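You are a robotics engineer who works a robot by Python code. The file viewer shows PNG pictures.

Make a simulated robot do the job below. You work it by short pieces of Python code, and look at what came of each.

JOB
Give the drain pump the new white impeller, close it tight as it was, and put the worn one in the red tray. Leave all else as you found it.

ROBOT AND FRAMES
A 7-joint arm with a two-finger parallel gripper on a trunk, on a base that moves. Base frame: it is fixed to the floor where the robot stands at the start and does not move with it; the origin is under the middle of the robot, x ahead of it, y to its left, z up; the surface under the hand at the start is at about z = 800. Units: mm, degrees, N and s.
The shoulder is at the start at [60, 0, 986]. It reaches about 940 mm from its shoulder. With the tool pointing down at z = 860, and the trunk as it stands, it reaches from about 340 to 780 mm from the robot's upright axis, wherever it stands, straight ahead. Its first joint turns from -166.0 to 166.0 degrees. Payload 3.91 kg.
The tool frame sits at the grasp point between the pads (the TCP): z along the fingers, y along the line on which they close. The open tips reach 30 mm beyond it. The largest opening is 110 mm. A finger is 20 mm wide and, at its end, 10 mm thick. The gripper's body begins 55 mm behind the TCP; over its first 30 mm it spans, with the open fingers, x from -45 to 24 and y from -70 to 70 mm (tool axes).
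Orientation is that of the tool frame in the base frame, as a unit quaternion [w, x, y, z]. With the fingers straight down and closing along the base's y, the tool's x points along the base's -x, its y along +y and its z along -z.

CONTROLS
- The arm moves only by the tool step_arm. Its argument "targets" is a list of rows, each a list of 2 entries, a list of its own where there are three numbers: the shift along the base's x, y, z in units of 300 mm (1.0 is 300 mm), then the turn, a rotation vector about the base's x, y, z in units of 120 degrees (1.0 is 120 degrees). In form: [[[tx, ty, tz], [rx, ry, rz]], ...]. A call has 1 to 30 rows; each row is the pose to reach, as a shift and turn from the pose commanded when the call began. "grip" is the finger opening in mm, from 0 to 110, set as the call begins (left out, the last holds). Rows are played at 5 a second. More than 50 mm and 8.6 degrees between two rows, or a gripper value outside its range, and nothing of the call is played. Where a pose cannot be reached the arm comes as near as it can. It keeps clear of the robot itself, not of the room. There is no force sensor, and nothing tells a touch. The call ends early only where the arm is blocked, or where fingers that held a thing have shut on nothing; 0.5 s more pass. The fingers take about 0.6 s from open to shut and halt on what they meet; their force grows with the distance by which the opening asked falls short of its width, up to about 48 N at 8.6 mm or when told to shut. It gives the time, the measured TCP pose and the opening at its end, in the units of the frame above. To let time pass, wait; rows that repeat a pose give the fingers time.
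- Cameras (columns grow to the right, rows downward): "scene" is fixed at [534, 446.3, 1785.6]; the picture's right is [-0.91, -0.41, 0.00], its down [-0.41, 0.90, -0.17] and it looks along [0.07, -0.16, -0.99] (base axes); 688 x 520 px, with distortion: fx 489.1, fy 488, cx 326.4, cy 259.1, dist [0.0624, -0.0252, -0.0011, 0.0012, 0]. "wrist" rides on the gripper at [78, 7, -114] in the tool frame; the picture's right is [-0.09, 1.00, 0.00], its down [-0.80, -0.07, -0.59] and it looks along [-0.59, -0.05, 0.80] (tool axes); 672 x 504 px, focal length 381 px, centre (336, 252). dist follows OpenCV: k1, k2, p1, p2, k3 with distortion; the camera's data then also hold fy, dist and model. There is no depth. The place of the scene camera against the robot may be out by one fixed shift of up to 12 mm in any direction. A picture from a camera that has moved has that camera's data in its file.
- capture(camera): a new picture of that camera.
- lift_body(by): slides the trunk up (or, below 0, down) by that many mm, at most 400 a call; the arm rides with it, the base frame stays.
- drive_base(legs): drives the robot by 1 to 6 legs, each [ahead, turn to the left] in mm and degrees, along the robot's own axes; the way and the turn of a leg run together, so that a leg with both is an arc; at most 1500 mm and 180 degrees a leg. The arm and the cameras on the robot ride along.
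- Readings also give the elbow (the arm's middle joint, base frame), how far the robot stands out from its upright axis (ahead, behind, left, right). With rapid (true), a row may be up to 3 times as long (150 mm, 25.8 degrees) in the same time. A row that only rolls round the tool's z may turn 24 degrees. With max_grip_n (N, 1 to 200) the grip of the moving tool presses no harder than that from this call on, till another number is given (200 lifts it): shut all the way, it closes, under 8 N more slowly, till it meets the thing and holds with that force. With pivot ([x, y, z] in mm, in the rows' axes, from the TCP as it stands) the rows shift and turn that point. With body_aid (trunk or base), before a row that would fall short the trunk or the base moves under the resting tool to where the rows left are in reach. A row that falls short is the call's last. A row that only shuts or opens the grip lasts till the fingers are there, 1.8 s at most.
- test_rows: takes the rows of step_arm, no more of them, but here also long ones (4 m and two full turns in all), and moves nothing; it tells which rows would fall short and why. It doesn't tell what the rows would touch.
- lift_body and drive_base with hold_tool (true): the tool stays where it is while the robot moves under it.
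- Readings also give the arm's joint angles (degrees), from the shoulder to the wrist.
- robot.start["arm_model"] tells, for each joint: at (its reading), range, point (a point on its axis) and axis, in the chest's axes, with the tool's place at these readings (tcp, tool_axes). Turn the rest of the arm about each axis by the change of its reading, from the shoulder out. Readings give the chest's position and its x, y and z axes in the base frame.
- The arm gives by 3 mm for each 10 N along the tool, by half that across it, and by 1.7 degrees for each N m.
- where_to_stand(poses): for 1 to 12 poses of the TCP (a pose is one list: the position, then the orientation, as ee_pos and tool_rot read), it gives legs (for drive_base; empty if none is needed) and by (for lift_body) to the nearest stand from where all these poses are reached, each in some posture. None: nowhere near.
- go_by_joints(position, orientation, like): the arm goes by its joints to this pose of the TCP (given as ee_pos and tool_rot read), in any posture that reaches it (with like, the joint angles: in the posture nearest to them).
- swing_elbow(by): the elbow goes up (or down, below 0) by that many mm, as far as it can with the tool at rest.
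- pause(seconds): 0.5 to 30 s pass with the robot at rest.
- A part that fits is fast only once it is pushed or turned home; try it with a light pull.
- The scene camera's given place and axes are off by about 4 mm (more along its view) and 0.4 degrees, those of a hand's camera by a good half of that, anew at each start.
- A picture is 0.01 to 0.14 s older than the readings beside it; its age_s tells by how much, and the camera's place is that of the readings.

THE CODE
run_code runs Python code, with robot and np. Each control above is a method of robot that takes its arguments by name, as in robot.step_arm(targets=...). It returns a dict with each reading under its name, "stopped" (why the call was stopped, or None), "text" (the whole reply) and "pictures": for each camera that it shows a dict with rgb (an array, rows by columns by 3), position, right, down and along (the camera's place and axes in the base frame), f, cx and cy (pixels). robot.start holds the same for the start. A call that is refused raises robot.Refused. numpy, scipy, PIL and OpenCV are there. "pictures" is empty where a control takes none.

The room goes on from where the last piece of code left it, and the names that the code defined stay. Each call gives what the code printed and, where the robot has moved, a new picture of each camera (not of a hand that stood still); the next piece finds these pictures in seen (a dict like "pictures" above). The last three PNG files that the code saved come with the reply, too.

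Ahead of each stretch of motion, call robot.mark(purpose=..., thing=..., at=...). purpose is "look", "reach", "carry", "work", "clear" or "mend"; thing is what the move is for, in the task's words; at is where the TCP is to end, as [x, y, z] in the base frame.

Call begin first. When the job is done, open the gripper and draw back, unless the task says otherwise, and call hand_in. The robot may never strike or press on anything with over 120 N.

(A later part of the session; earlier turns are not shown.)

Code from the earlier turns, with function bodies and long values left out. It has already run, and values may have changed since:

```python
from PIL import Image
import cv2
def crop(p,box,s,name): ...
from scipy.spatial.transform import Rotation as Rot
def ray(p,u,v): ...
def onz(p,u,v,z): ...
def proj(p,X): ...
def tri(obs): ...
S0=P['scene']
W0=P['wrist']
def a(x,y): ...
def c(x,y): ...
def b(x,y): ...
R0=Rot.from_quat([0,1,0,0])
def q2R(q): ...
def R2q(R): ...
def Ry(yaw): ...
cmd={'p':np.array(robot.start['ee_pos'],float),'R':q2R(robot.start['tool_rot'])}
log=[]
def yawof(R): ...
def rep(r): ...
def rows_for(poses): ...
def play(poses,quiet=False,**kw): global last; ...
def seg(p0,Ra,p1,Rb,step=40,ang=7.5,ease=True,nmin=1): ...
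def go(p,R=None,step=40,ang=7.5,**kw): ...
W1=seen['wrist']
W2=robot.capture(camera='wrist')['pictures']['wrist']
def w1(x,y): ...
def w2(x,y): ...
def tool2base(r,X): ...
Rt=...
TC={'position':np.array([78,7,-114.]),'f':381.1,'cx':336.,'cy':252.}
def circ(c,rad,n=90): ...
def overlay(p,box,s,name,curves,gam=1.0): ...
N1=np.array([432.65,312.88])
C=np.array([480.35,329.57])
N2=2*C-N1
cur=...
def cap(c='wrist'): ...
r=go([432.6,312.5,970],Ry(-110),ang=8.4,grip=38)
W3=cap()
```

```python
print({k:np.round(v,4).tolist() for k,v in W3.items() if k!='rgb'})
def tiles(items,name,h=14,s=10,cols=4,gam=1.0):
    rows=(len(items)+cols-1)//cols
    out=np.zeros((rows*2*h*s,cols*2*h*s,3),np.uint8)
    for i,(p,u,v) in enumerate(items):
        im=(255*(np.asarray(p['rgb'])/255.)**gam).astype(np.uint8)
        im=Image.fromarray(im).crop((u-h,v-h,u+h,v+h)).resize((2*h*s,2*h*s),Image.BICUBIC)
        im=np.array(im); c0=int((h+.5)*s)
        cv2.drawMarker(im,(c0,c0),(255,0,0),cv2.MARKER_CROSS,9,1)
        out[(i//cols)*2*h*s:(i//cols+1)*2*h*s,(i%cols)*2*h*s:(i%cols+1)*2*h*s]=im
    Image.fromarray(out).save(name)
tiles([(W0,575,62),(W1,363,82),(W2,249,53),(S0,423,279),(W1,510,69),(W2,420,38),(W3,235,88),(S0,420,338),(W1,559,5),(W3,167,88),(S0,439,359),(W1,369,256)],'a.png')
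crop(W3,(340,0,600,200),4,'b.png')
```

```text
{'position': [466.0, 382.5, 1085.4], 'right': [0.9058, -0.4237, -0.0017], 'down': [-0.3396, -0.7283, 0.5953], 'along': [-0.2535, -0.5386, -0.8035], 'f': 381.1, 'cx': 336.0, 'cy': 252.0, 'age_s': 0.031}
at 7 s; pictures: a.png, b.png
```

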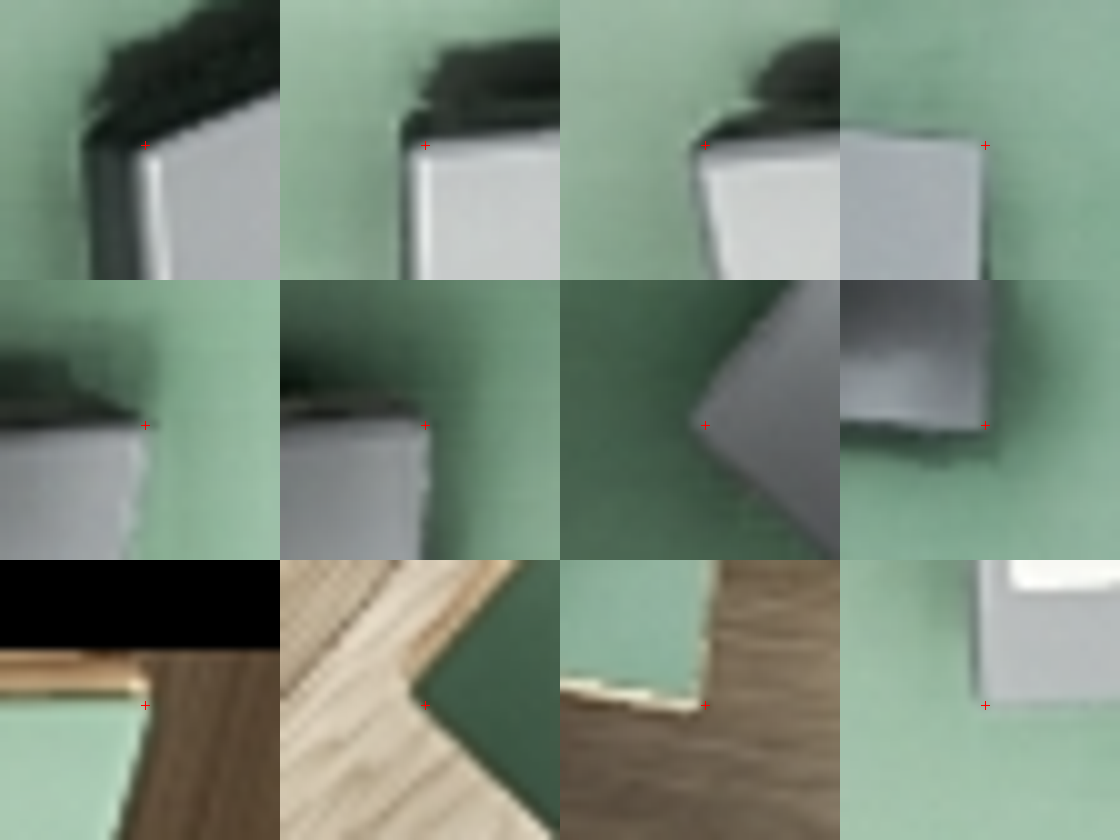

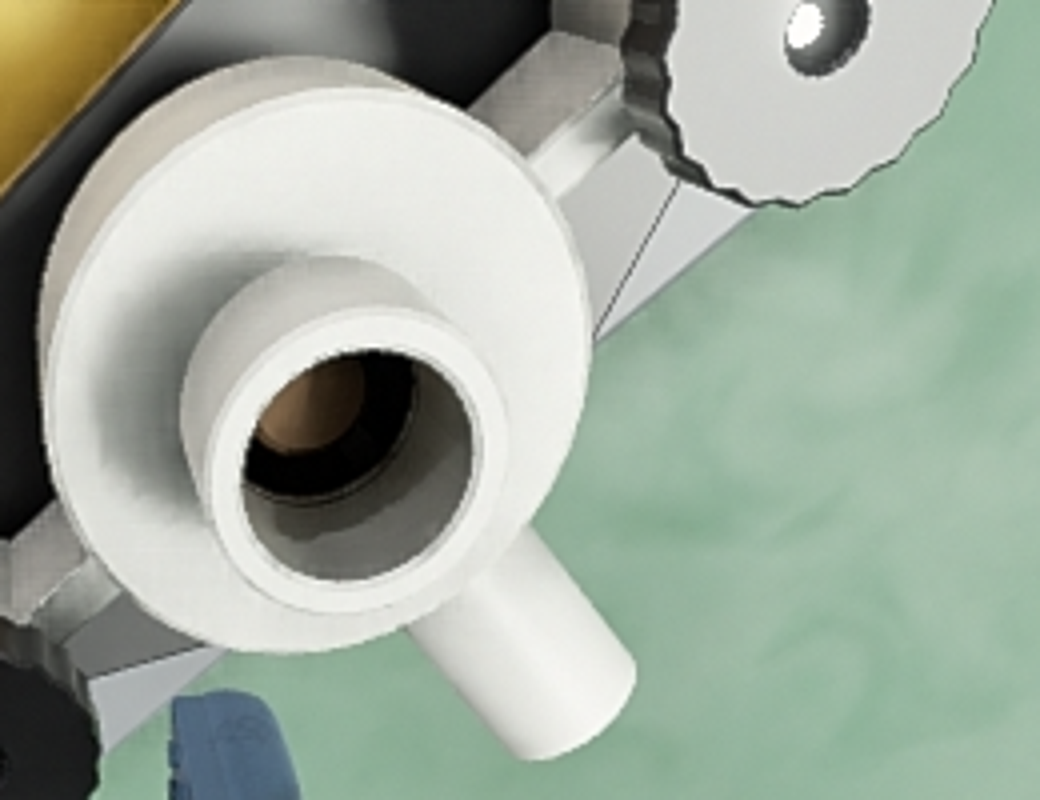

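```python
from scipy.optimize import least_squares
def camR(p):
    M=np.stack([p['right'],p['down'],p['along']],1); return Rot.from_matrix(M)
def adj(p,m,e=np.zeros(6)):
    R=camR(p); q=dict(p)
    pos=np.array(p['position'],float)+R.apply(m[:3]); R2=R*Rot.from_rotvec(m[3:6],degrees=True)
    piv=np.array(p['position'])+R.apply([0,-5,138])
    E=Rot.from_rotvec(e[3:],degrees=True)
    pos=piv+E.apply(pos-piv)+e[:3]; M=(E*R2).as_matrix()
    q.update(position=pos,right=M[:,0],down=M[:,1],along=M[:,2]); return q
def w3(x,y): return 340+x/4-.5,y/4-.5
pics={'W0':W0,'W1':W1,'W2':W2,'W3':W3,'S0':S0}
obs={'n1':{'W1':w1(601,390),'W2':w2(503,362),'W3':(334.5,190.5),'S0':a(740,413)},
'in':{'W1':w1(570,742),'W2':w2(540,804),'W3':w3(358,465),'S0':a(508,390)},
'n2':{'W3':w3(827,28),'S0':a(279,372)},
'c1':{'W0':(574.7,62.6),'W1':(362.2,81.5),'W2':(248.4,53),'S0':(423,278.7)},
'c2':{'W1':(510.3,68.8),'W2':(420.6,37.8),'W3':(233.7,88),'S0':(420.2,338.3)},
'c3':{'W0':c(188,888),'W1':(368.5,256),'S0':a(120,174)},
'tc':{'W1':(559.5,4.3),'W3':(165.7,86.4),'S0':(438.3,359)},
'tt':{'W0':c(184,608),'W1':w1(97,363),'W2':w2(197,365)}}
tips=[((10,-55,30),(202.8,188.4)),((-10,-55,30),(215.5,226.4)),((10,55,30),(471.2,167.1)),((-10,55,30),(465.6,208.8)),((10,-22,30),(279.9,182.5)),((10,22,30),(389.9,173.9))]
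def bundle(pics,obs,verbose=True):
    pn=list(pics);on=list(obs)
    X0=[tri([(pics[k],*uv) for k,uv in obs[o].items()])[0] for o in on]
    def unpack(x):
        m=x[:6];E=x[6:6+6*len(pn)].reshape(-1,6);X=x[6+6*len(pn):].reshape(-1,3)
        cams={k:adj(pics[k],m if k[0]=='W' else np.zeros(6),E[i]) for i,k in enumerate(pn)}
        return m,E,X,cams
    def f(x):
        m,E,X,cams=unpack(x);res=[m[:3]/1.6,m[3:]/.2]
        for i,k in enumerate(pn): res+=[E[i,:3]/(.4 if k[0]=='W' else 6),E[i,3:]/(.1 if k[0]=='W' else .4)]
        for j,o in enumerate(on):
            for k,uv in obs[o].items(): res.append((proj(cams[k],X[j])-uv)/.5)
        T=adj(TC,m)
        for Xt,uv in tips: res.append((proj(T,Xt)-uv)/2.0)
        return np.concatenate(res)
    s=least_squares(f,np.concatenate([np.zeros(6+6*len(pn)),np.ravel(X0)]))
    m,E,X,cams=unpack(s.x); sd=np.sqrt(np.diag(np.linalg.inv(s.jac.T@s.jac)))
    if verbose:
        print('cost',s.cost,'mount',m,sd[:6]);print(E)
        for j,o in enumerate(on): print(o,X[j],sd[6+6*len(pn):].reshape(-1,3)[j],{k:np.round(proj(cams[k],X[j])-uv,1).tolist() for k,uv in obs[o].items()})
        print([np.round(proj(adj(TC,m),Xt)-uv,1).tolist() for Xt,uv in tips])
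    return m,dict(zip(on,X)),cams
M,X,cams=bundle(pics,obs)
```

```text
cost 10.782587605707851 mount [-0.22 -0.13 -0.18  0.03 -0.08 -0.29] [0.41 0.55 0.79 0.15 0.11 0.11]
[[-0.12 -0.03  0.07  0.02  0.01 -0.01]
 [ 0.    0.33  0.05  0.05 -0.03  0.04]
 [ 0.06 -0.48 -0.14 -0.08  0.    0.02]
 [ 0.06  0.19  0.03  0.04  0.04 -0.  ]
 [-0.57 -4.3  -2.76 -0.13 -0.18 -0.23]]
n1 [430.98 311.18 931.07] [0.34 0.33 0.86] {'W1': [0.3, -0.4], 'W2': [-0.0, 0.2], 'W3': [0.2, 0.0], 'S0': [-0.1, -0.1]}
in [478.51 327.91 937.47] [0.39 0.37 0.87] {'W1': [-0.0, 0.3], 'W2': [-0.1, -0.2], 'W3': [-0.1, -0.1], 'S0': [0.3, -0.1]}
n2 [525.52 344.39 931.85] [1.05 0.8  2.72] {'W3': [0.0, 0.0], 'S0': [-0.0, 0.0]}
c1 [413.39 242.43 811.13] [0.57 0.46 1.39] {'W0': [0.1, -0.6], 'W1': [-0.4, 0.3], 'W2': [0.1, 0.2], 'S0': [0.1, 0.1]}
c2 [374.12 354.54 811.39] [0.52 0.51 1.59] {'W1': [0.1, 0.2], 'W2': [-0.3, -0.2], 'W3': [-0.1, -0.0], 'S0': [-0.1, 0.4]}
c3 [580.61 300.99 812.44] [1.09 0.81 1.88] {'W0': [-0.1, 0.4], 'W1': [0.2, -0.3], 'S0': [0.1, -0.1]}
tc [324.95 374.4  795.63] [0.74 0.67 1.72] {'W1': [-0.1, -0.0], 'W3': [-0.2, -0.0], 'S0': [-0.2, -0.3]}
tt [496.39 274.73 813.29] [0.79 0.55 1.59] {'W0': [-0.1, 0.2], 'W1': [0.2, -0.1], 'W2': [-0.1, -0.1]}
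[[1.2, -0.6], [1.3, 1.5], [-0.4, 0.5], [-0.6, 1.8], [2.1, -0.6], [-1.3, -0.1]]
at 7 s; pictures: none, as the robot has not moved
```

```python
N1=np.array([431.0,311.2]);N2=np.array([525.7,344.5]);C=np.array([478.4,327.9])
def capw(): return adj(cap(),M)
r=go([*N1,948],Ry(-120),step=10)
W4=capw()
r=play([(cmd['p'],cmd['R'])],grip=0)
W5=capw()
cur=[circ([*N1,931],13.5),circ([*N1,920],13.5),circ([*C,937.5],14.5),circ([*C,914],29.5),circ([*N1,878],8)]
overlay(W4,(236,120,436,300),5,'a.png',cur,.7);overlay(W5,(236,120,436,300),5,'b.png',[],.7)
```

```text
t 8.0 pos [430.6, 310.4, 948.7] ypr [-120.16   -0.06   -0.1 ] open 38.0 stop None J [-44.2, 21.8, -5.3, 103.4, 2.4, 54.9, 158.0] | cmd [431.  311.2 948. ]
t 8.5 pos [431.0, 310.0, 948.7] ypr [-120.16   -0.16   -0.04] open 25.4 stop None J [-44.2, 21.8, -5.3, 103.5, 2.4, 54.9, 158.0] | cmd [431.  311.2 948. ]
at 9 s; pictures: scene, wrist, a.png, b.png
```

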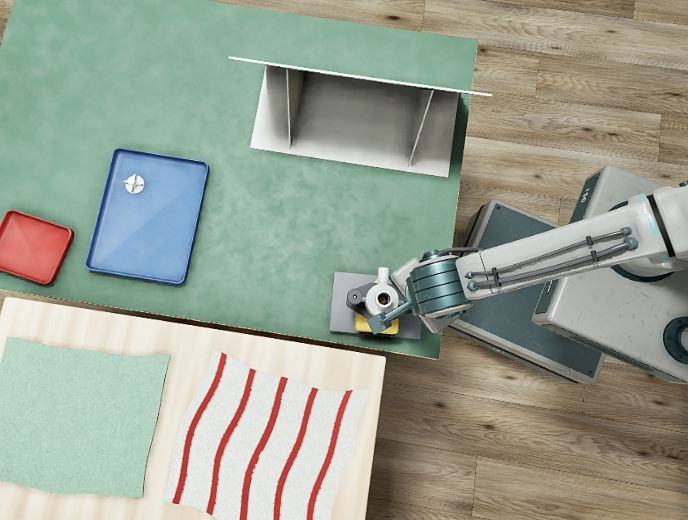

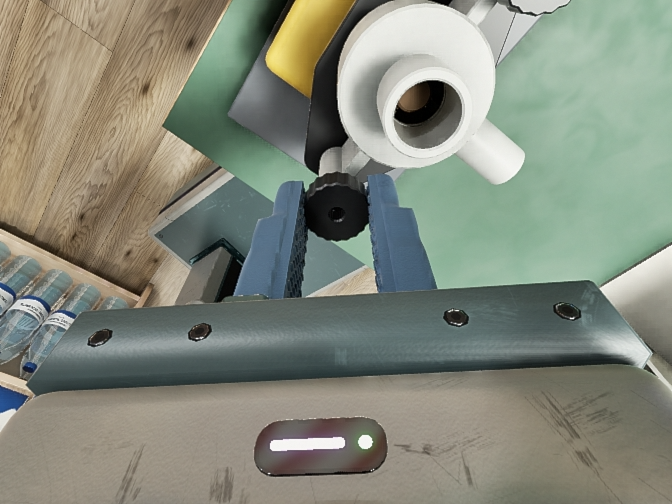

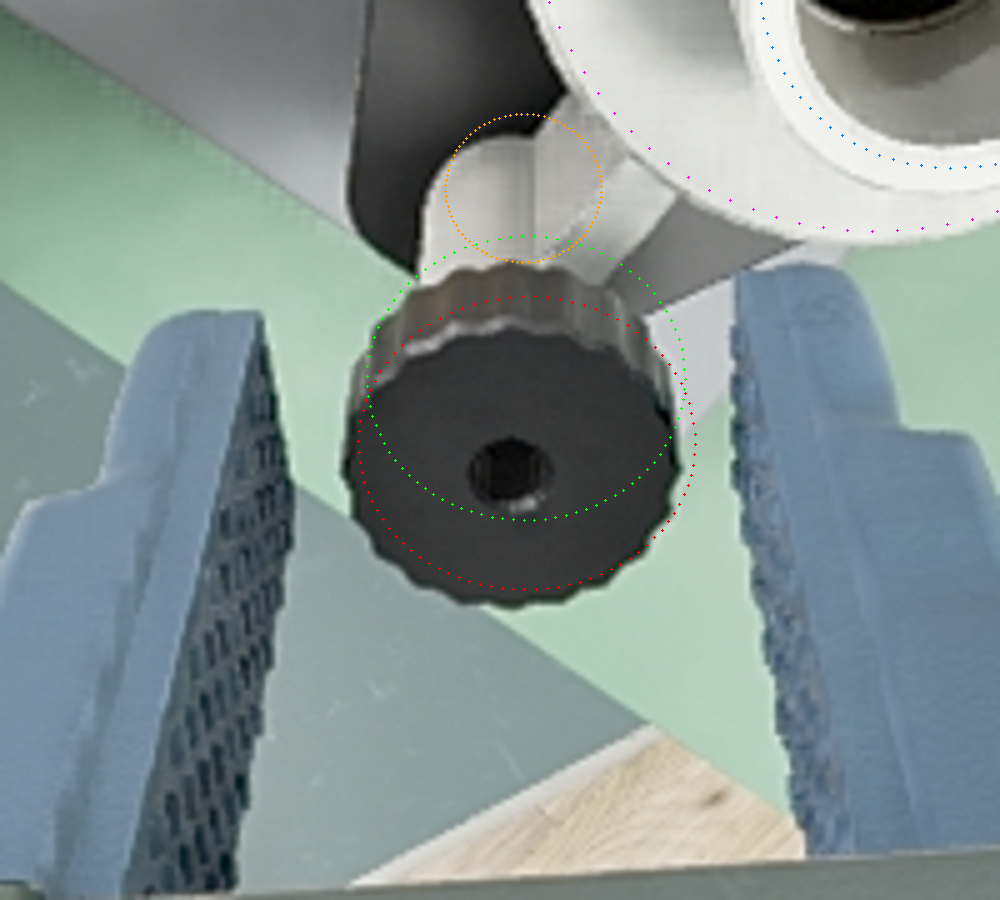

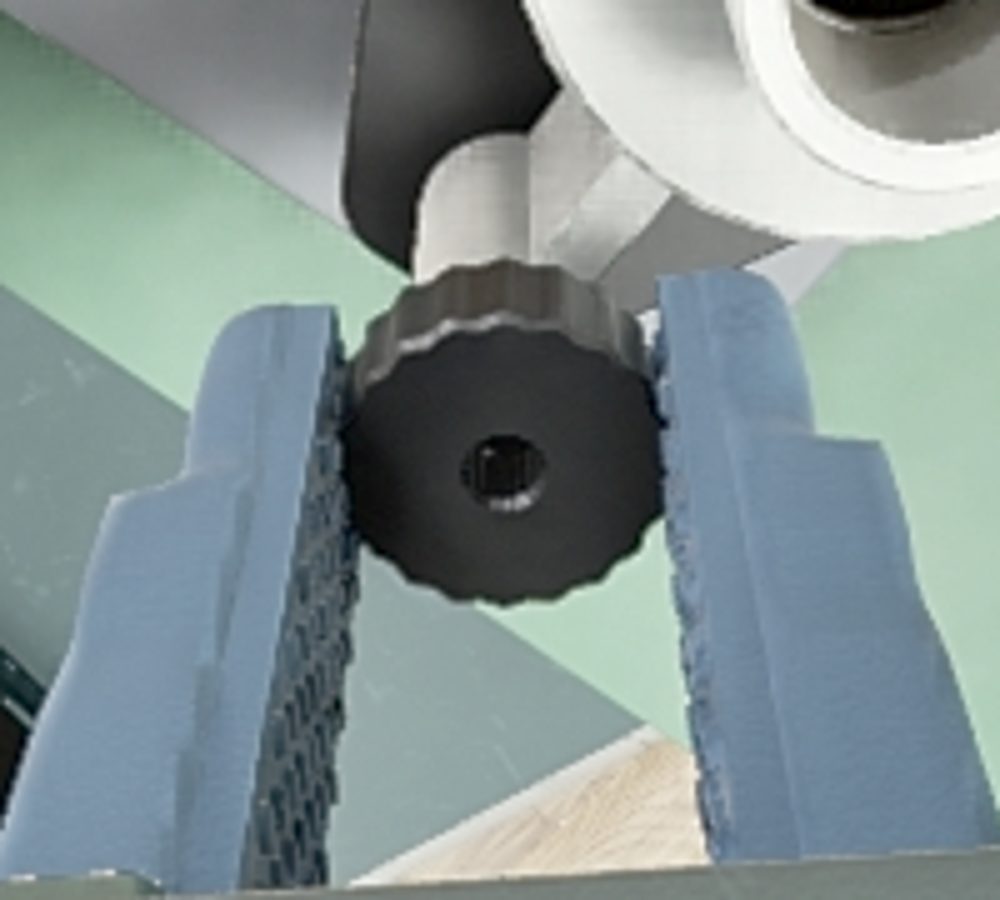

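```python
TCm=adj(TC,M)
def intool(u,v,z=None):
    o,d=ray(TCm,u,v)
    return o+d*((0-o[0])/d[0] if z is None else (z-o[2])/d[2])
print(intool(336.1,213.5),intool(336.1,213.5,17.5))
yaw=-120.
def spin(dy,dz=0,rate=22,**kw):
    global yaw
    n=int(np.ceil(abs(dy)/rate+1)); w=np.ones(n); w[0]=w[-1]=.5; s=np.cumsum(w)/w.sum()
    poses=[(cmd['p']+[0,0,dz*t],Ry(yaw+dy*t)) for t in s]
    r=play(poses,**kw)
    if r['stopped']:
        print('STOPPED; yaw unknown')
    else: yaw+=dy
    return r
robot.mark(purpose='work',thing='unscrew the near thumb nut',at=[*N1,950])
try:
    r=spin(180,0.9)
except robot.Refused as e:
    print(e); r=spin(180,0)
W6=capw()
overlay(W6,(236,120,436,300),5,'b.png',[],.7)
```

```text
[ 0.   -0.29 18.31] [ 0.48 -0.25 17.5 ]
t 11.1 pos [432.1, 311.1, 948.8] ypr [60.26 -0.3   0.17] open 25.4 stop None J [-15.5, 24.3, 31.1, 103.6, -14.9, 55.8, -7.6] | cmd [431.  311.2 948.9]
at 11 s; pictures: scene, wrist, b.png
```

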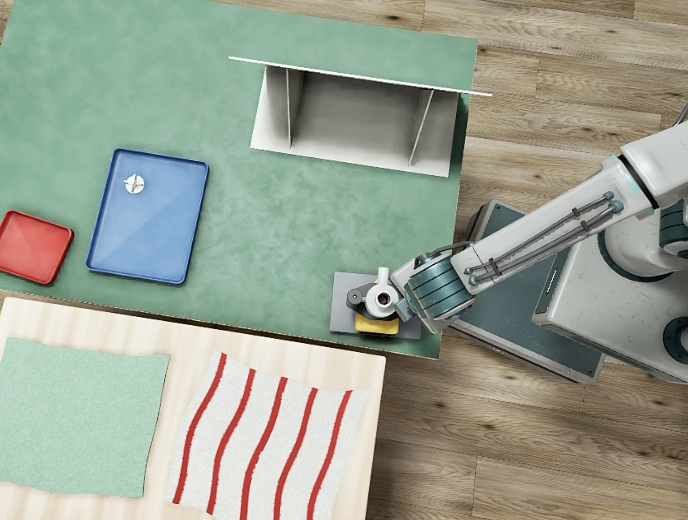

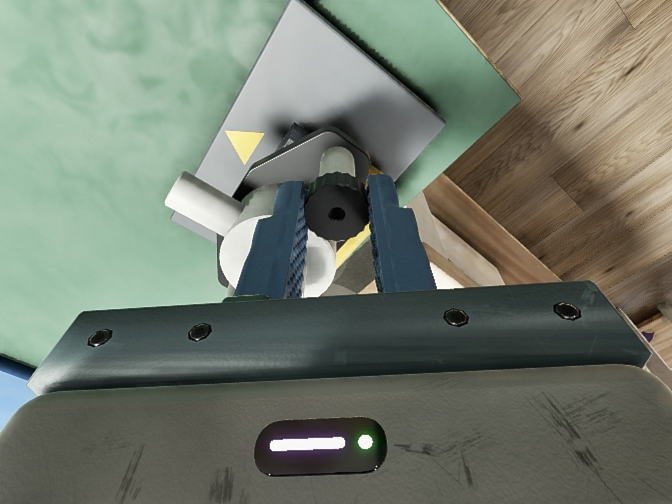

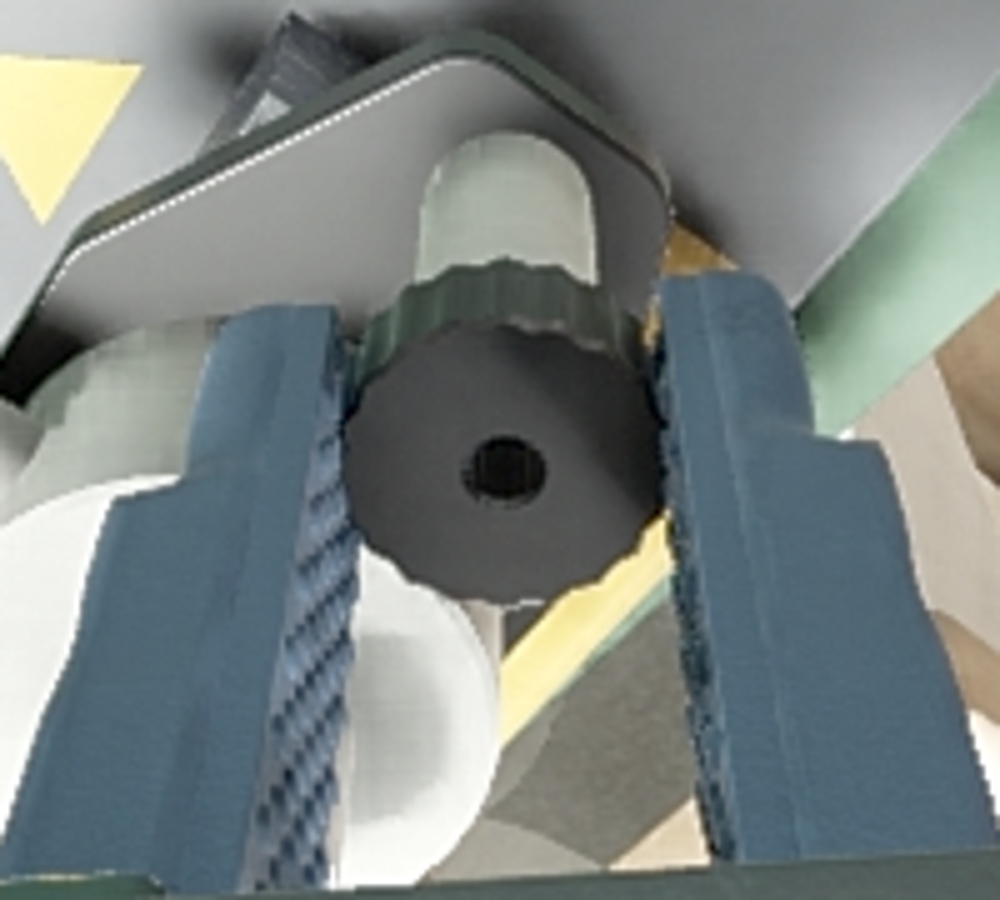

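```python
r=spin(180,0.6)
W7=capw()
print(r['text'])
overlay(W7,(236,120,436,300),5,'b.png',[],.7)
im=np.dstack([cv2.cvtColor(np.asarray(W5['rgb']).astype(np.uint8),cv2.COLOR_RGB2GRAY)]+[cv2.cvtColor(np.asarray(W7['rgb']).astype(np.uint8),cv2.COLOR_RGB2GRAY)]*2)
crop({'rgb':im},(220,0,580,260),3,'a.png')
```

```text
t 13.4 pos [431.7, 309.9, 950.6] ypr [-120.      0.16    0.04] open 25.4 stop None J [9.6, 41.9, 71.8, 103.4, -43.1, 67.9, -164.0] | cmd [431.  311.2 949.5]
clock: 13.4
ee_pos: [431.7, 309.9, 950.6]
tool_rot: [-0.001, 0.866, 0.5, -0.001]
opening: 25.4
joint angles: [9.6, 41.9, 71.8, 103.4, -43.1, 67.9, -164.0]
elbow: [322.1, -7.6, 1259.8]
joints allow a turn about the tool's z of: [360.0, -20.0]
trunk travel left (down, up): [-431.0, 179.0]
robot x, y, heading: [-1.1, 2.4, 0.3]
stands out: [500.0, 250.0, 401.0, 258.0]
chest position: [0.1, 0.5, 984.6]
chest axes: [[1.0, -0.0003, -0.0001], [0.0003, 1.0, -0.0001], [0.0001, 0.0001, 1.0]]
at 13 s; pictures: scene, wrist, b.png, a.png
```

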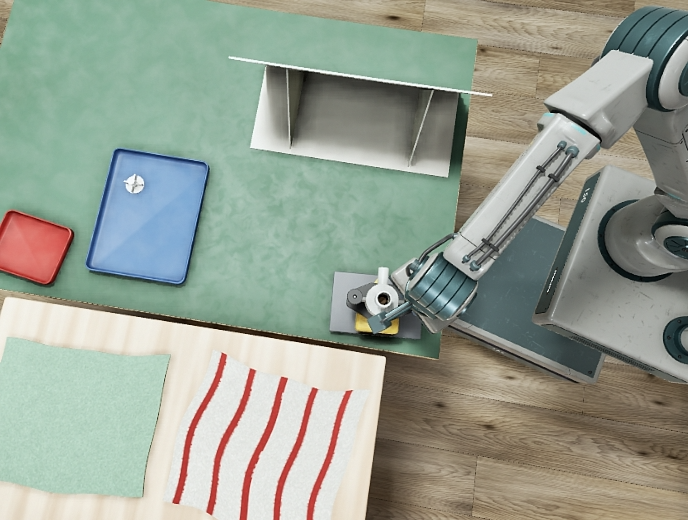

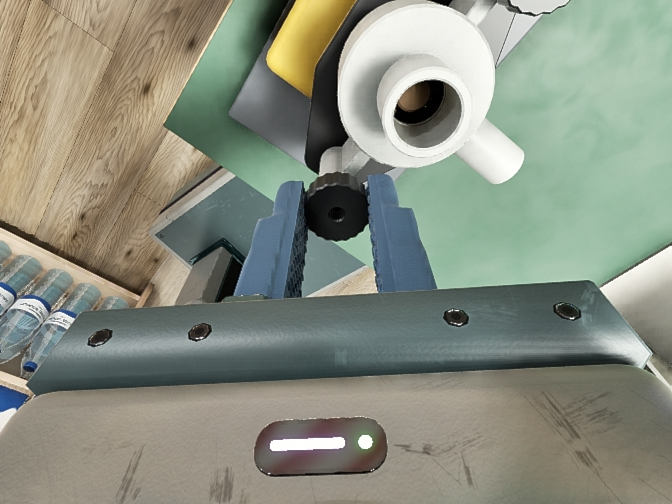

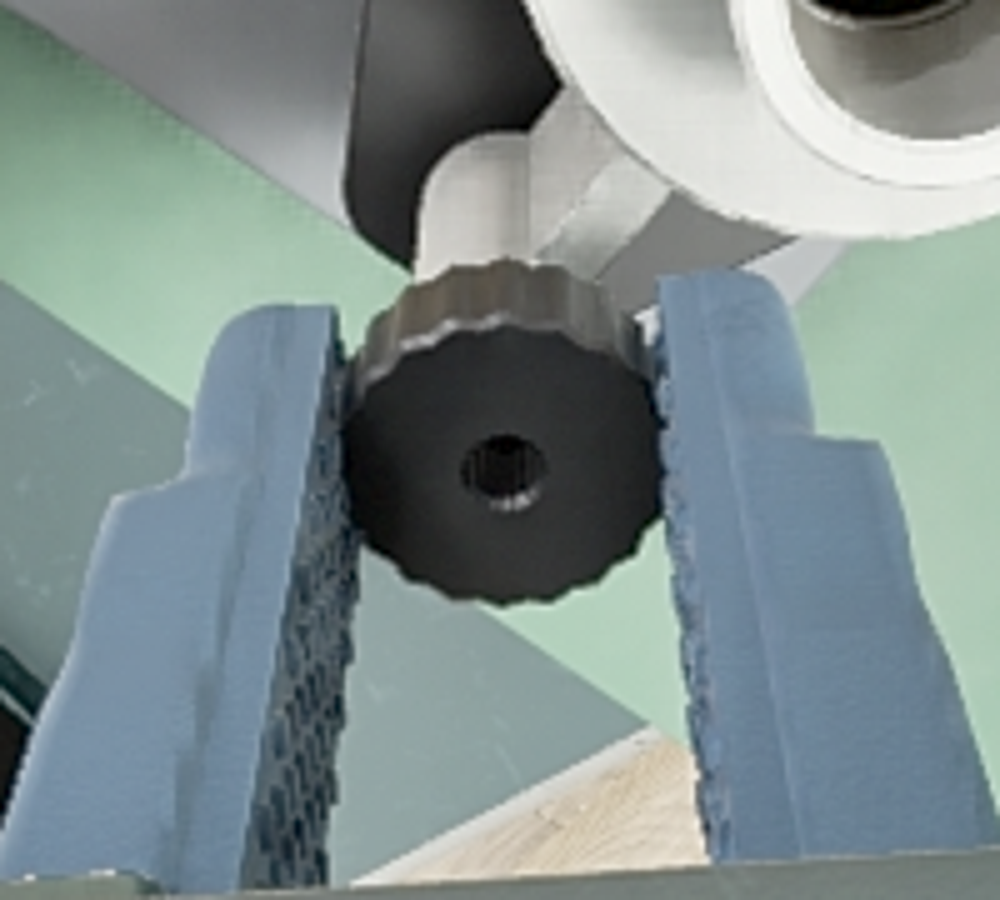

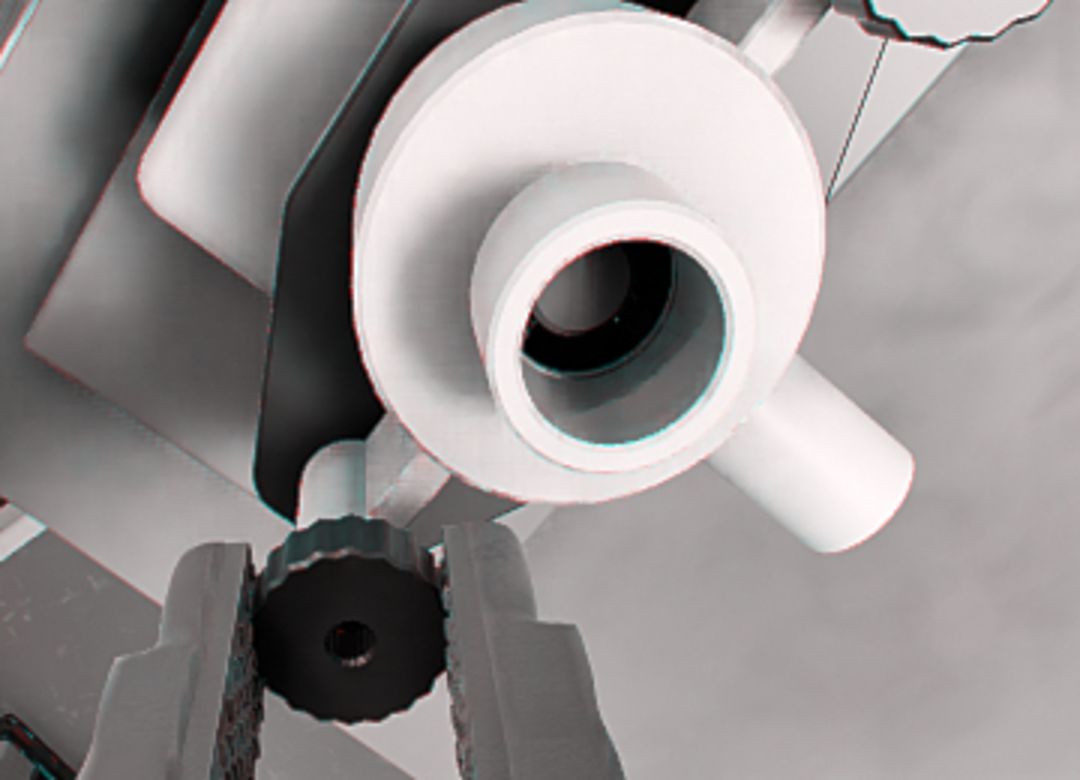

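```python
def gray(p): return cv2.cvtColor(np.asarray(p['rgb']).astype(np.uint8),cv2.COLOR_RGB2GRAY)
def toolcam(p,R):
    q=dict(TCm); q['position']=np.array(p)+R.apply(TCm['position'])
    for k in('right','down','along'): q[k]=R.apply(TCm[k])
    return q
def shift(A,B,u,v,h):
    t=A[v-h:v+h+1,u-h:u+h+1].astype(np.float32)
    s=14;u0=max(0,u-h-s);v0=max(0,v-h-s)
    m=cv2.matchTemplate(B[v0:v+h+s+1,u0:u+h+s+1].astype(np.float32),t,cv2.TM_CCOEFF_NORMED)
    _,_,_,loc=cv2.minMaxLoc(m)
    w=np.array([[1,0,u0+loc[0]],[0,1,v0+loc[1]]],np.float32)
    cc,w=cv2.findTransformECC(t,B.astype(np.float32),w,cv2.MOTION_TRANSLATION,(3,60,1e-5),None,1)
    return np.array([w[0,2]-(u-h),w[1,2]-(v-h)]),cc
def rise(Wa,Wb,pts,p0,yw,full=False):
    A,B=gray(Wa),gray(Wb);c0=toolcam(p0,Ry(yw));D=[];Xs=[]
    for u,v,h,z in pts:
        try: d,cc=shift(A,B,u,v,h)
        except cv2.error: continue
        if cc>.9: D.append(d+[u,v]);Xs.append(onz(c0,u,v,z))
    piv=np.array(p0)-[0,0,25]
    def f(x):
        E=Rot.from_rotvec(x[3:],degrees=True)
        c=toolcam(piv+E.apply([0,0,25])+x[:3],E*Ry(yw))
        return np.concatenate([((proj(c,Xs)-D)/.15).ravel(),x[:2]/.3])
    s=least_squares(f,np.zeros(6),loss='soft_l1')
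    return s.x,round(s.cost,1),len(D)
pts1=[(428,114,42,937.5),(505,170,20,902),(229,114,12,811),(164,127,12,799),(280,60,14,850),(160,232,14,280),(70,290,20,150),(120,60,25,0)]
print(rise(W5,W7,pts1,[*N1,948.7],-120))
def grip(g,**kw): return play([(cmd['p'],cmd['R'])],grip=g,**kw)
def unstroke(N,zgrip,up=3.0):
    grip(36,quiet=True)
    r=spin(-360,zgrip-cmd['p'][2],rate=23.5,quiet=True)
    if r['stopped']: return None
    r=grip(0); Wa=capw()
    r=spin(360,up,rate=23.5)
    if r['stopped']: return None
    return Wa,capw()
Wa,Wb=unstroke(N1,949)
ra=rise(W5,Wa,pts1,[*N1,948.7],-120);rb=rise(W5,Wb,pts1,[*N1,948.7],-120);print(ra,rb)
print(shift(gray(W5),gray(Wa),336,210,24),shift(gray(W5),gray(Wb),336,210,24))
overlay(Wb,(236,120,436,300),5,'b.png',[],.7)
```

```text
(array([0.01, 0.09, 0.99, 0.14, 0.05, 0.1 ]), np.float64(3.5), 8)
t 18.6 pos [431.0, 309.6, 949.8] ypr [-120.      0.04   -0.16] open 25.0 stop None J [-44.1, 21.8, -5.1, 103.4, 2.3, 55.0, 157.9] | cmd [431.  311.2 949. ]
t 22.5 pos [430.9, 309.7, 951.0] ypr [-120.1     0.16    0.04] open 25.0 stop None J [9.7, 41.7, 71.7, 103.4, -42.9, 67.8, -164.2] | cmd [431.  311.2 952. ]
(array([-0.26, -0.4 ,  1.28, -0.05,  0.04,  0.1 ]), np.float64(2.6), 8) (array([-0.21, -0.33,  2.29,  0.12,  0.1 ,  0.05]), np.float64(4.1), 8)
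(array([-0.02, -1.69], dtype=float32), 0.9508670223762401) (array([ 0.03, -1.77], dtype=float32), 0.9406374577260557)
at 22 s; pictures: scene, wrist, b.png
```

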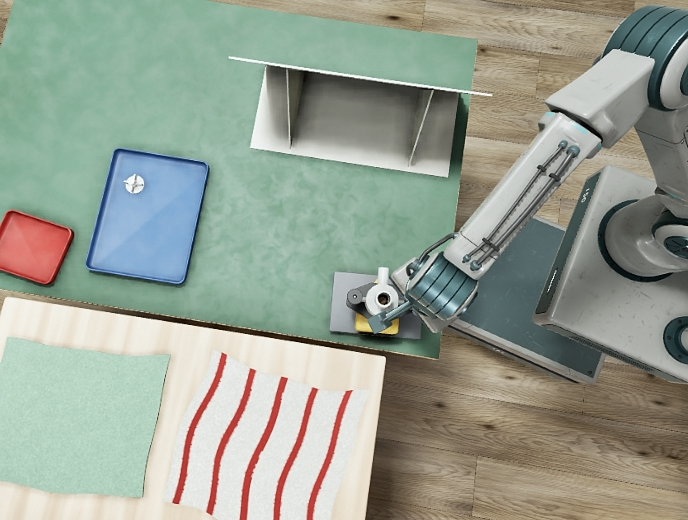

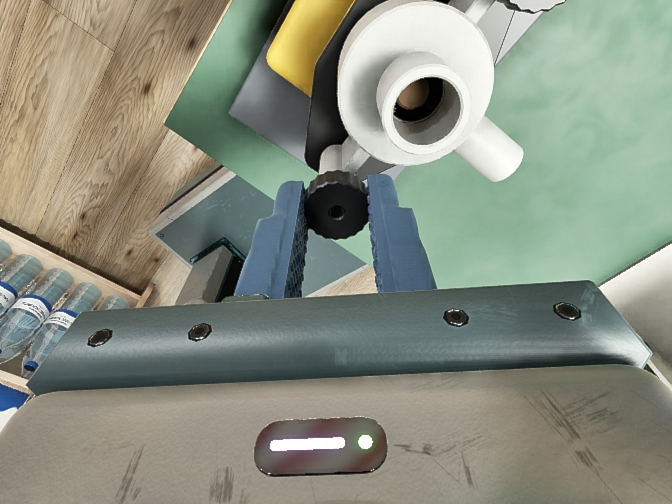

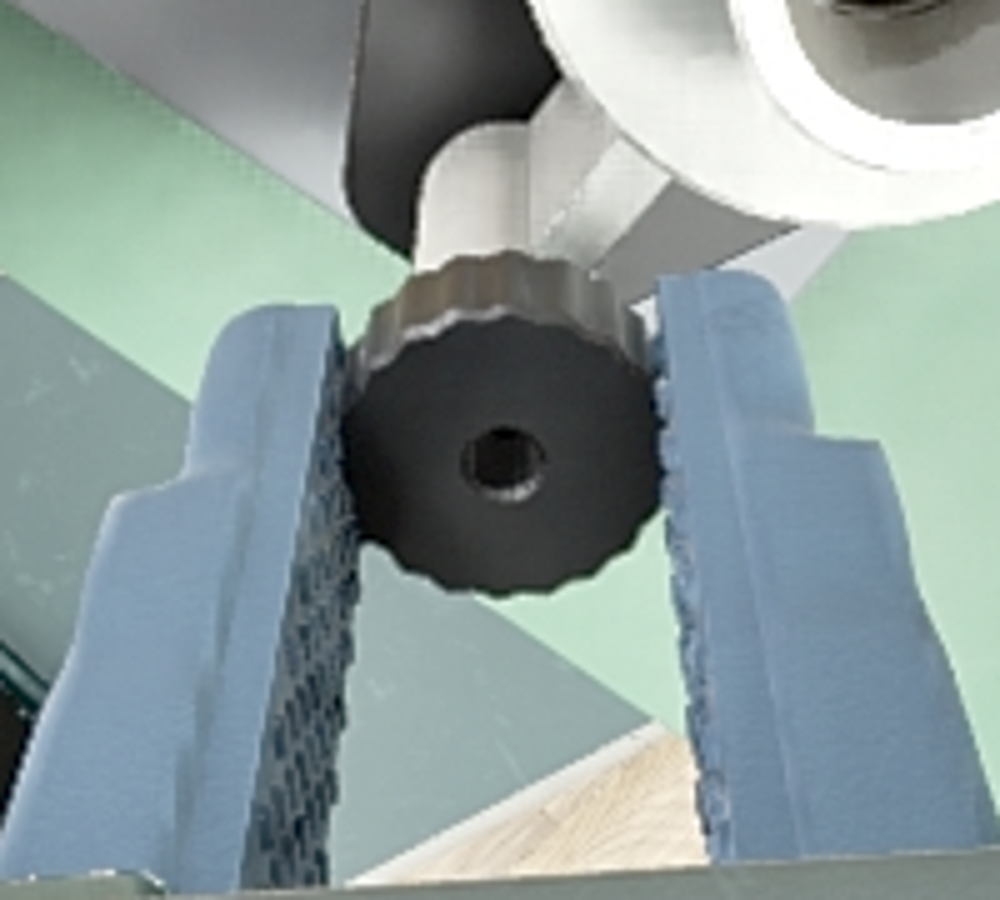

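```python
turns1=2
while turns1<7:
    out=unstroke(N1,947.5+turns1,up=3.5)
    if out is None: break
    Wa,Wb=out; turns1+=1
    ra=rise(W5,Wa,pts1,[*N1,948.7],-120);rb=rise(W5,Wb,pts1,[*N1,948.7],-120);print(turns1,ra,rb)
    d=rb[0][2]-ra[0][2]
    if abs(d-1)>.5: break
overlay(Wb,(236,120,436,300),5,'b.png',[],.7)
```

```text
t 27.4 pos [431.0, 310.1, 951.2] ypr [-120.1     0.16    0.04] open 25.2 stop None J [-45.2, 21.8, -6.7, 103.2, 3.2, 55.2, 157.3] | cmd [431.  311.2 949.5]
t 31.2 pos [430.6, 310.6, 951.1] ypr [-119.9     0.1    -0.06] open 25.2 stop None J [9.5, 41.7, 71.6, 103.2, -42.7, 68.0, -164.4] | cmd [431.  311.2 953. ]
3 (array([0.09, 0.26, 1.22, 0.11, 0.13, 0.02]), np.float64(4.4), 8) (array([0.14, 0.29, 2.15, 0.05, 0.16, 0.19]), np.float64(4.9), 8)
t 36.2 pos [430.8, 310.7, 951.1] ypr [-120.      0.21    0.14] open 25.2 stop None J [-44.1, 21.7, -5.4, 103.2, 2.8, 55.3, 157.5] | cmd [431.  311.2 950.5]
t 40.1 pos [431.0, 309.7, 953.3] ypr [-119.9    -0.1     0.06] open 25.2 stop None J [9.5, 41.3, 71.4, 103.2, -42.4, 67.8, -164.7] | cmd [431.  311.2 954. ]
4 (array([-0.02,  0.15,  2.7 ,  0.21,  0.23,  0.09]), np.float64(1.9), 8) (array([0.03, 0.13, 3.54, 0.04, 0.07, 0.24]), np.float64(4.7), 8)
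t 45.0 pos [431.7, 309.9, 953.5] ypr [-120.      0.31    0.08] open 25.3 stop None J [-44.4, 21.7, -5.6, 103.0, 2.7, 55.6, 157.8] | cmd [431.  311.2 951.5]
t 48.9 pos [430.2, 310.7, 955.5] ypr [-120.     -0.1     0.06] open 25.3 stop None J [9.4, 40.6, 71.2, 103.1, -41.9, 67.8, -165.0] | cmd [431.  311.2 955. ]
5 (array([ 0.08,  0.33,  3.61,  0.01,  0.22, -0.02]), np.float64(6.5), 8) (array([ 0.16,  0.24,  7.13,  0.05, -0.27,  0.17]), np.float64(12.8), 8)
at 49 s; pictures: scene, wrist, b.png
```

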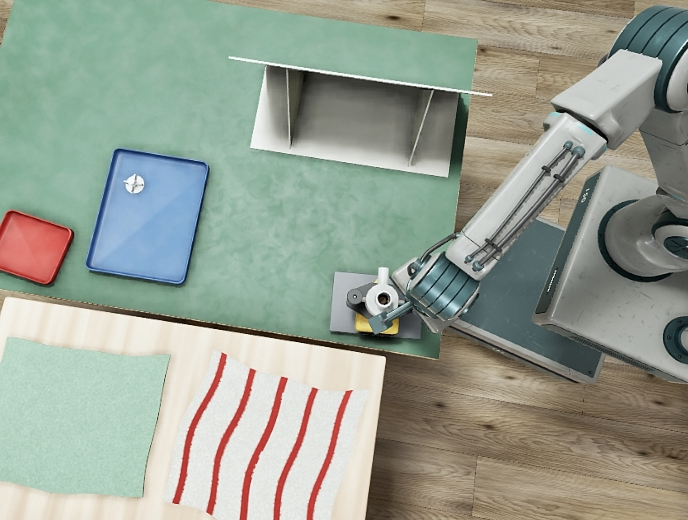

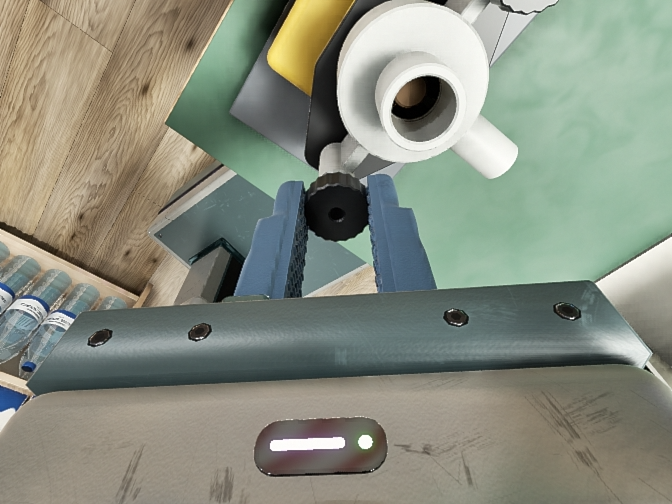

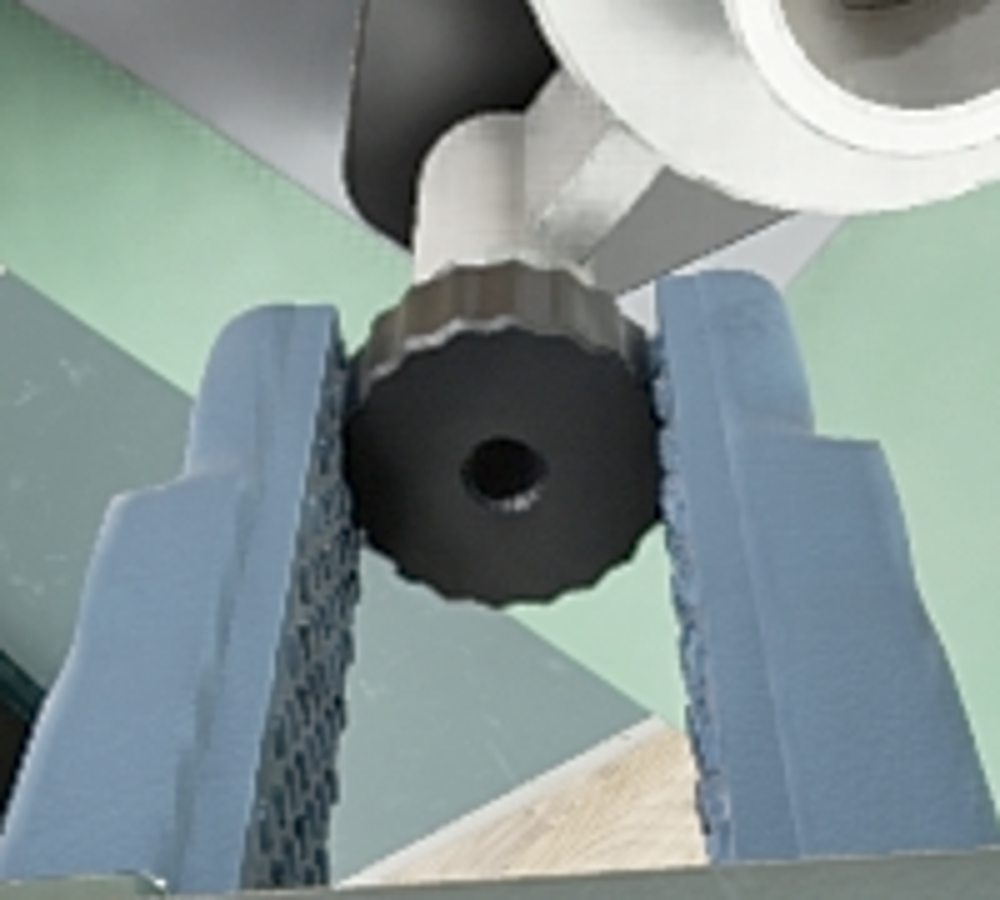

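```python
Wn1=Wb
T1=np.array([465.,185.]);T2=np.array([535.,210.])
robot.mark(purpose='carry',thing='near thumb nut to the table beside the pump',at=[*T1,831])
r=play([(np.array([*N1,z]),cmd['R']) for z in (959,967,980,990)])
W8=capw()
overlay(W8,(276,100,416,240),7,'a.png',[circ([*N1,919],8.5),circ([*N1,924],3),circ([*N1,880],8.5)],.8)
```

```text
t 50.0 pos [431.2, 311.1, 992.1] ypr [-120.25   -0.26    0.01] open 25.3 stop None J [10.5, 38.4, 73.6, 100.1, -39.0, 71.8, -166.8] | cmd [431.  311.2 990. ]
at 50 s; pictures: scene, wrist, a.png
```

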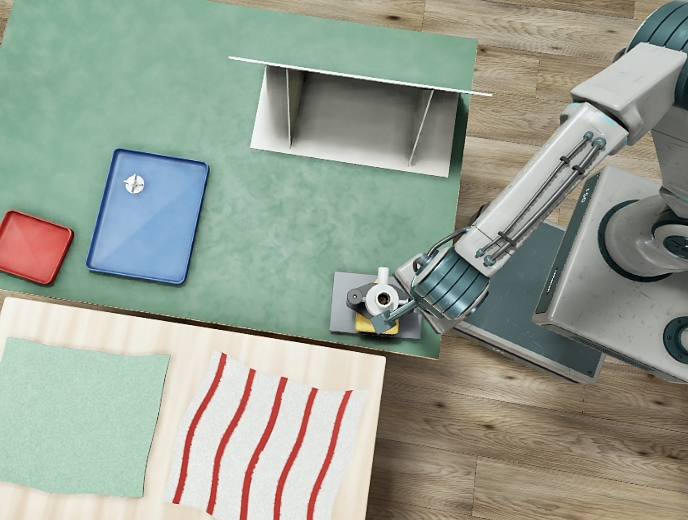

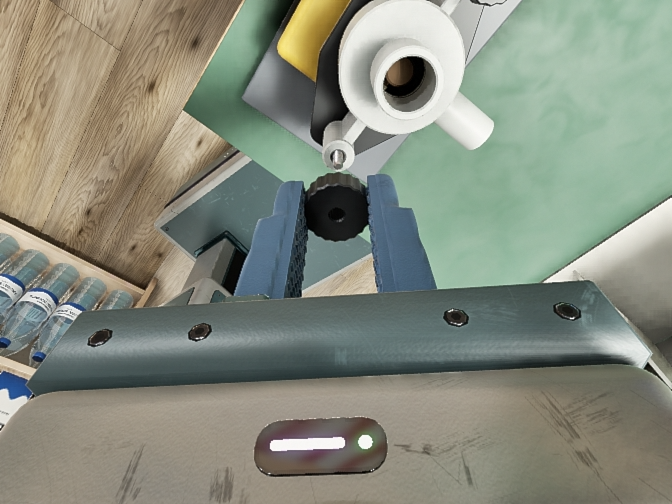

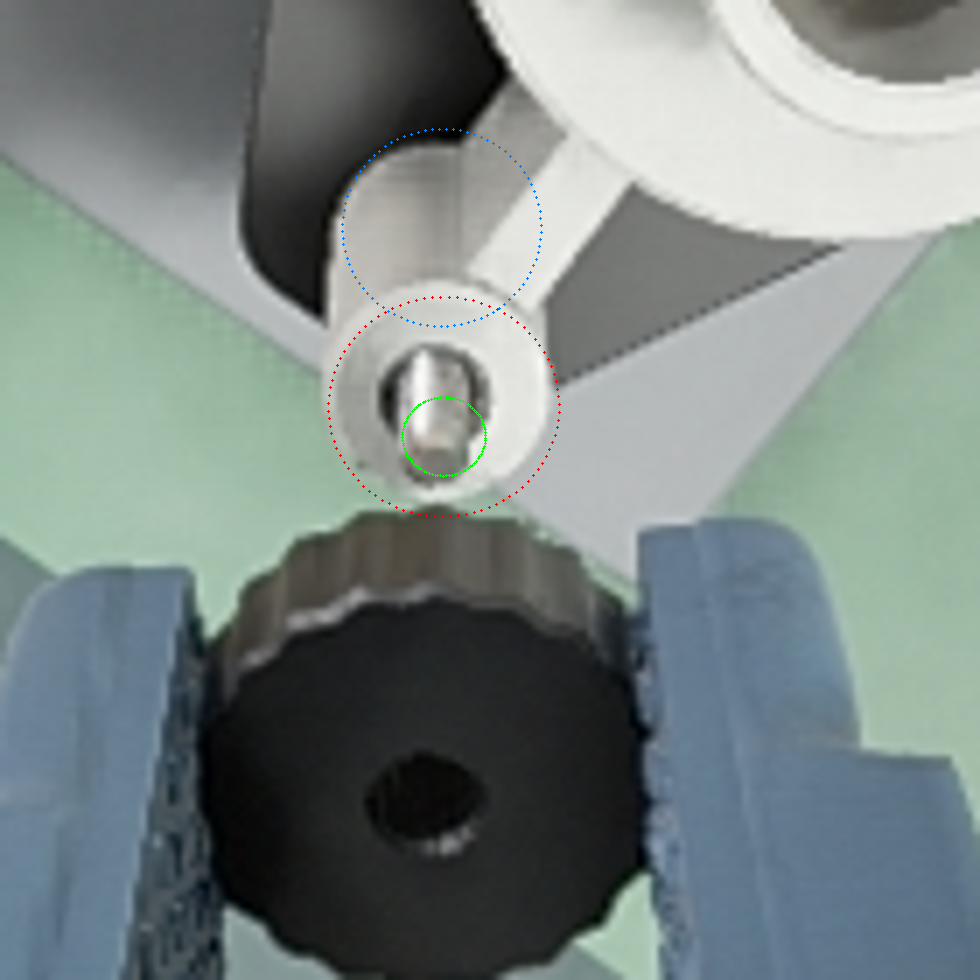

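```python
tiles([(W5,229,114),(W5,164,127),(W6,445,123),(W6,521,100),(W8,242,98),(W8,184,109),(W6,245,165),(W6,171,220),(W8,338,156),(W8,338,166),(W6,225,131),(W6,264,133)],'a.png')
from scipy.ndimage import map_coordinates, gaussian_filter
def edgefit(p,Cc,rad,sign,w=3.0,arc=None):
    """edge pixels near a projected circle; sign +1: brighter outward"""
    G=gaussian_filter(gray(p).astype(float),.6)
    q=proj(p,circ(Cc,rad,73))[:-1];c0=proj(p,Cc);out=[]
    for i,x in enumerate(q):
        n=(x-c0)/np.linalg.norm(x-c0);t=np.arange(-w,w+.01,.1)
        if not(3<x[0]<668 and 3<x[1]<290): continue
        pr=map_coordinates(G,[x[1]+n[1]*t,x[0]+n[0]*t],order=3);g=np.gradient(pr)*10
        g=np.abs(g) if sign==0 else g*sign
        k=np.argmax(g)
        if 0<k<len(t)-1 and g[k]>6: out.append(x+n*t[k])
    return np.array(out)
def fitcirc(p,Cc,rad,sign,w=5):
    Cc=np.array(Cc,float)
    for ww in (w,2.5,1.5):
        E=edgefit(p,Cc,rad,sign,ww);Q=np.array([onz(p,u,v,Cc[2])[:2] for u,v in E])
        s=least_squares(lambda x:np.linalg.norm(Q-x[:2],axis=1)-x[2],[*Cc[:2],rad],loss='cauchy',f_scale=.2)
        Cc[:2]=s.x[:2];rad=s.x[2]
    return Cc,rad,proj(p,Cc),len(E)
for k,W in dict(W1=W1,W2=W2,W3=W3,W5=W5,W8=W8).items(): print(k,fitcirc(W,[*C,937.5],11,1))
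```

```text
W1 (array([479.1 , 328.38, 937.5 ]), np.float64(10.742620711908927), array([463.61, 258.32]), 72)
W2 (array([478.95, 329.15, 937.5 ]), np.float64(10.816101907593787), array([343.51, 260.48]), 72)
W3 (array([478.66, 326.53, 937.5 ]), np.float64(10.933359193050972), array([428.64, 117.15]), 72)
W5 (array([476.74, 326.94, 937.5 ]), np.float64(11.02892808747975), array([427.15, 115.69]), 71)
W8 (array([477.37, 327.14, 937.5 ]), np.float64(10.915358149383144), array([408.79,  84.62]), 72)
at 50 s; pictures: a.png
```

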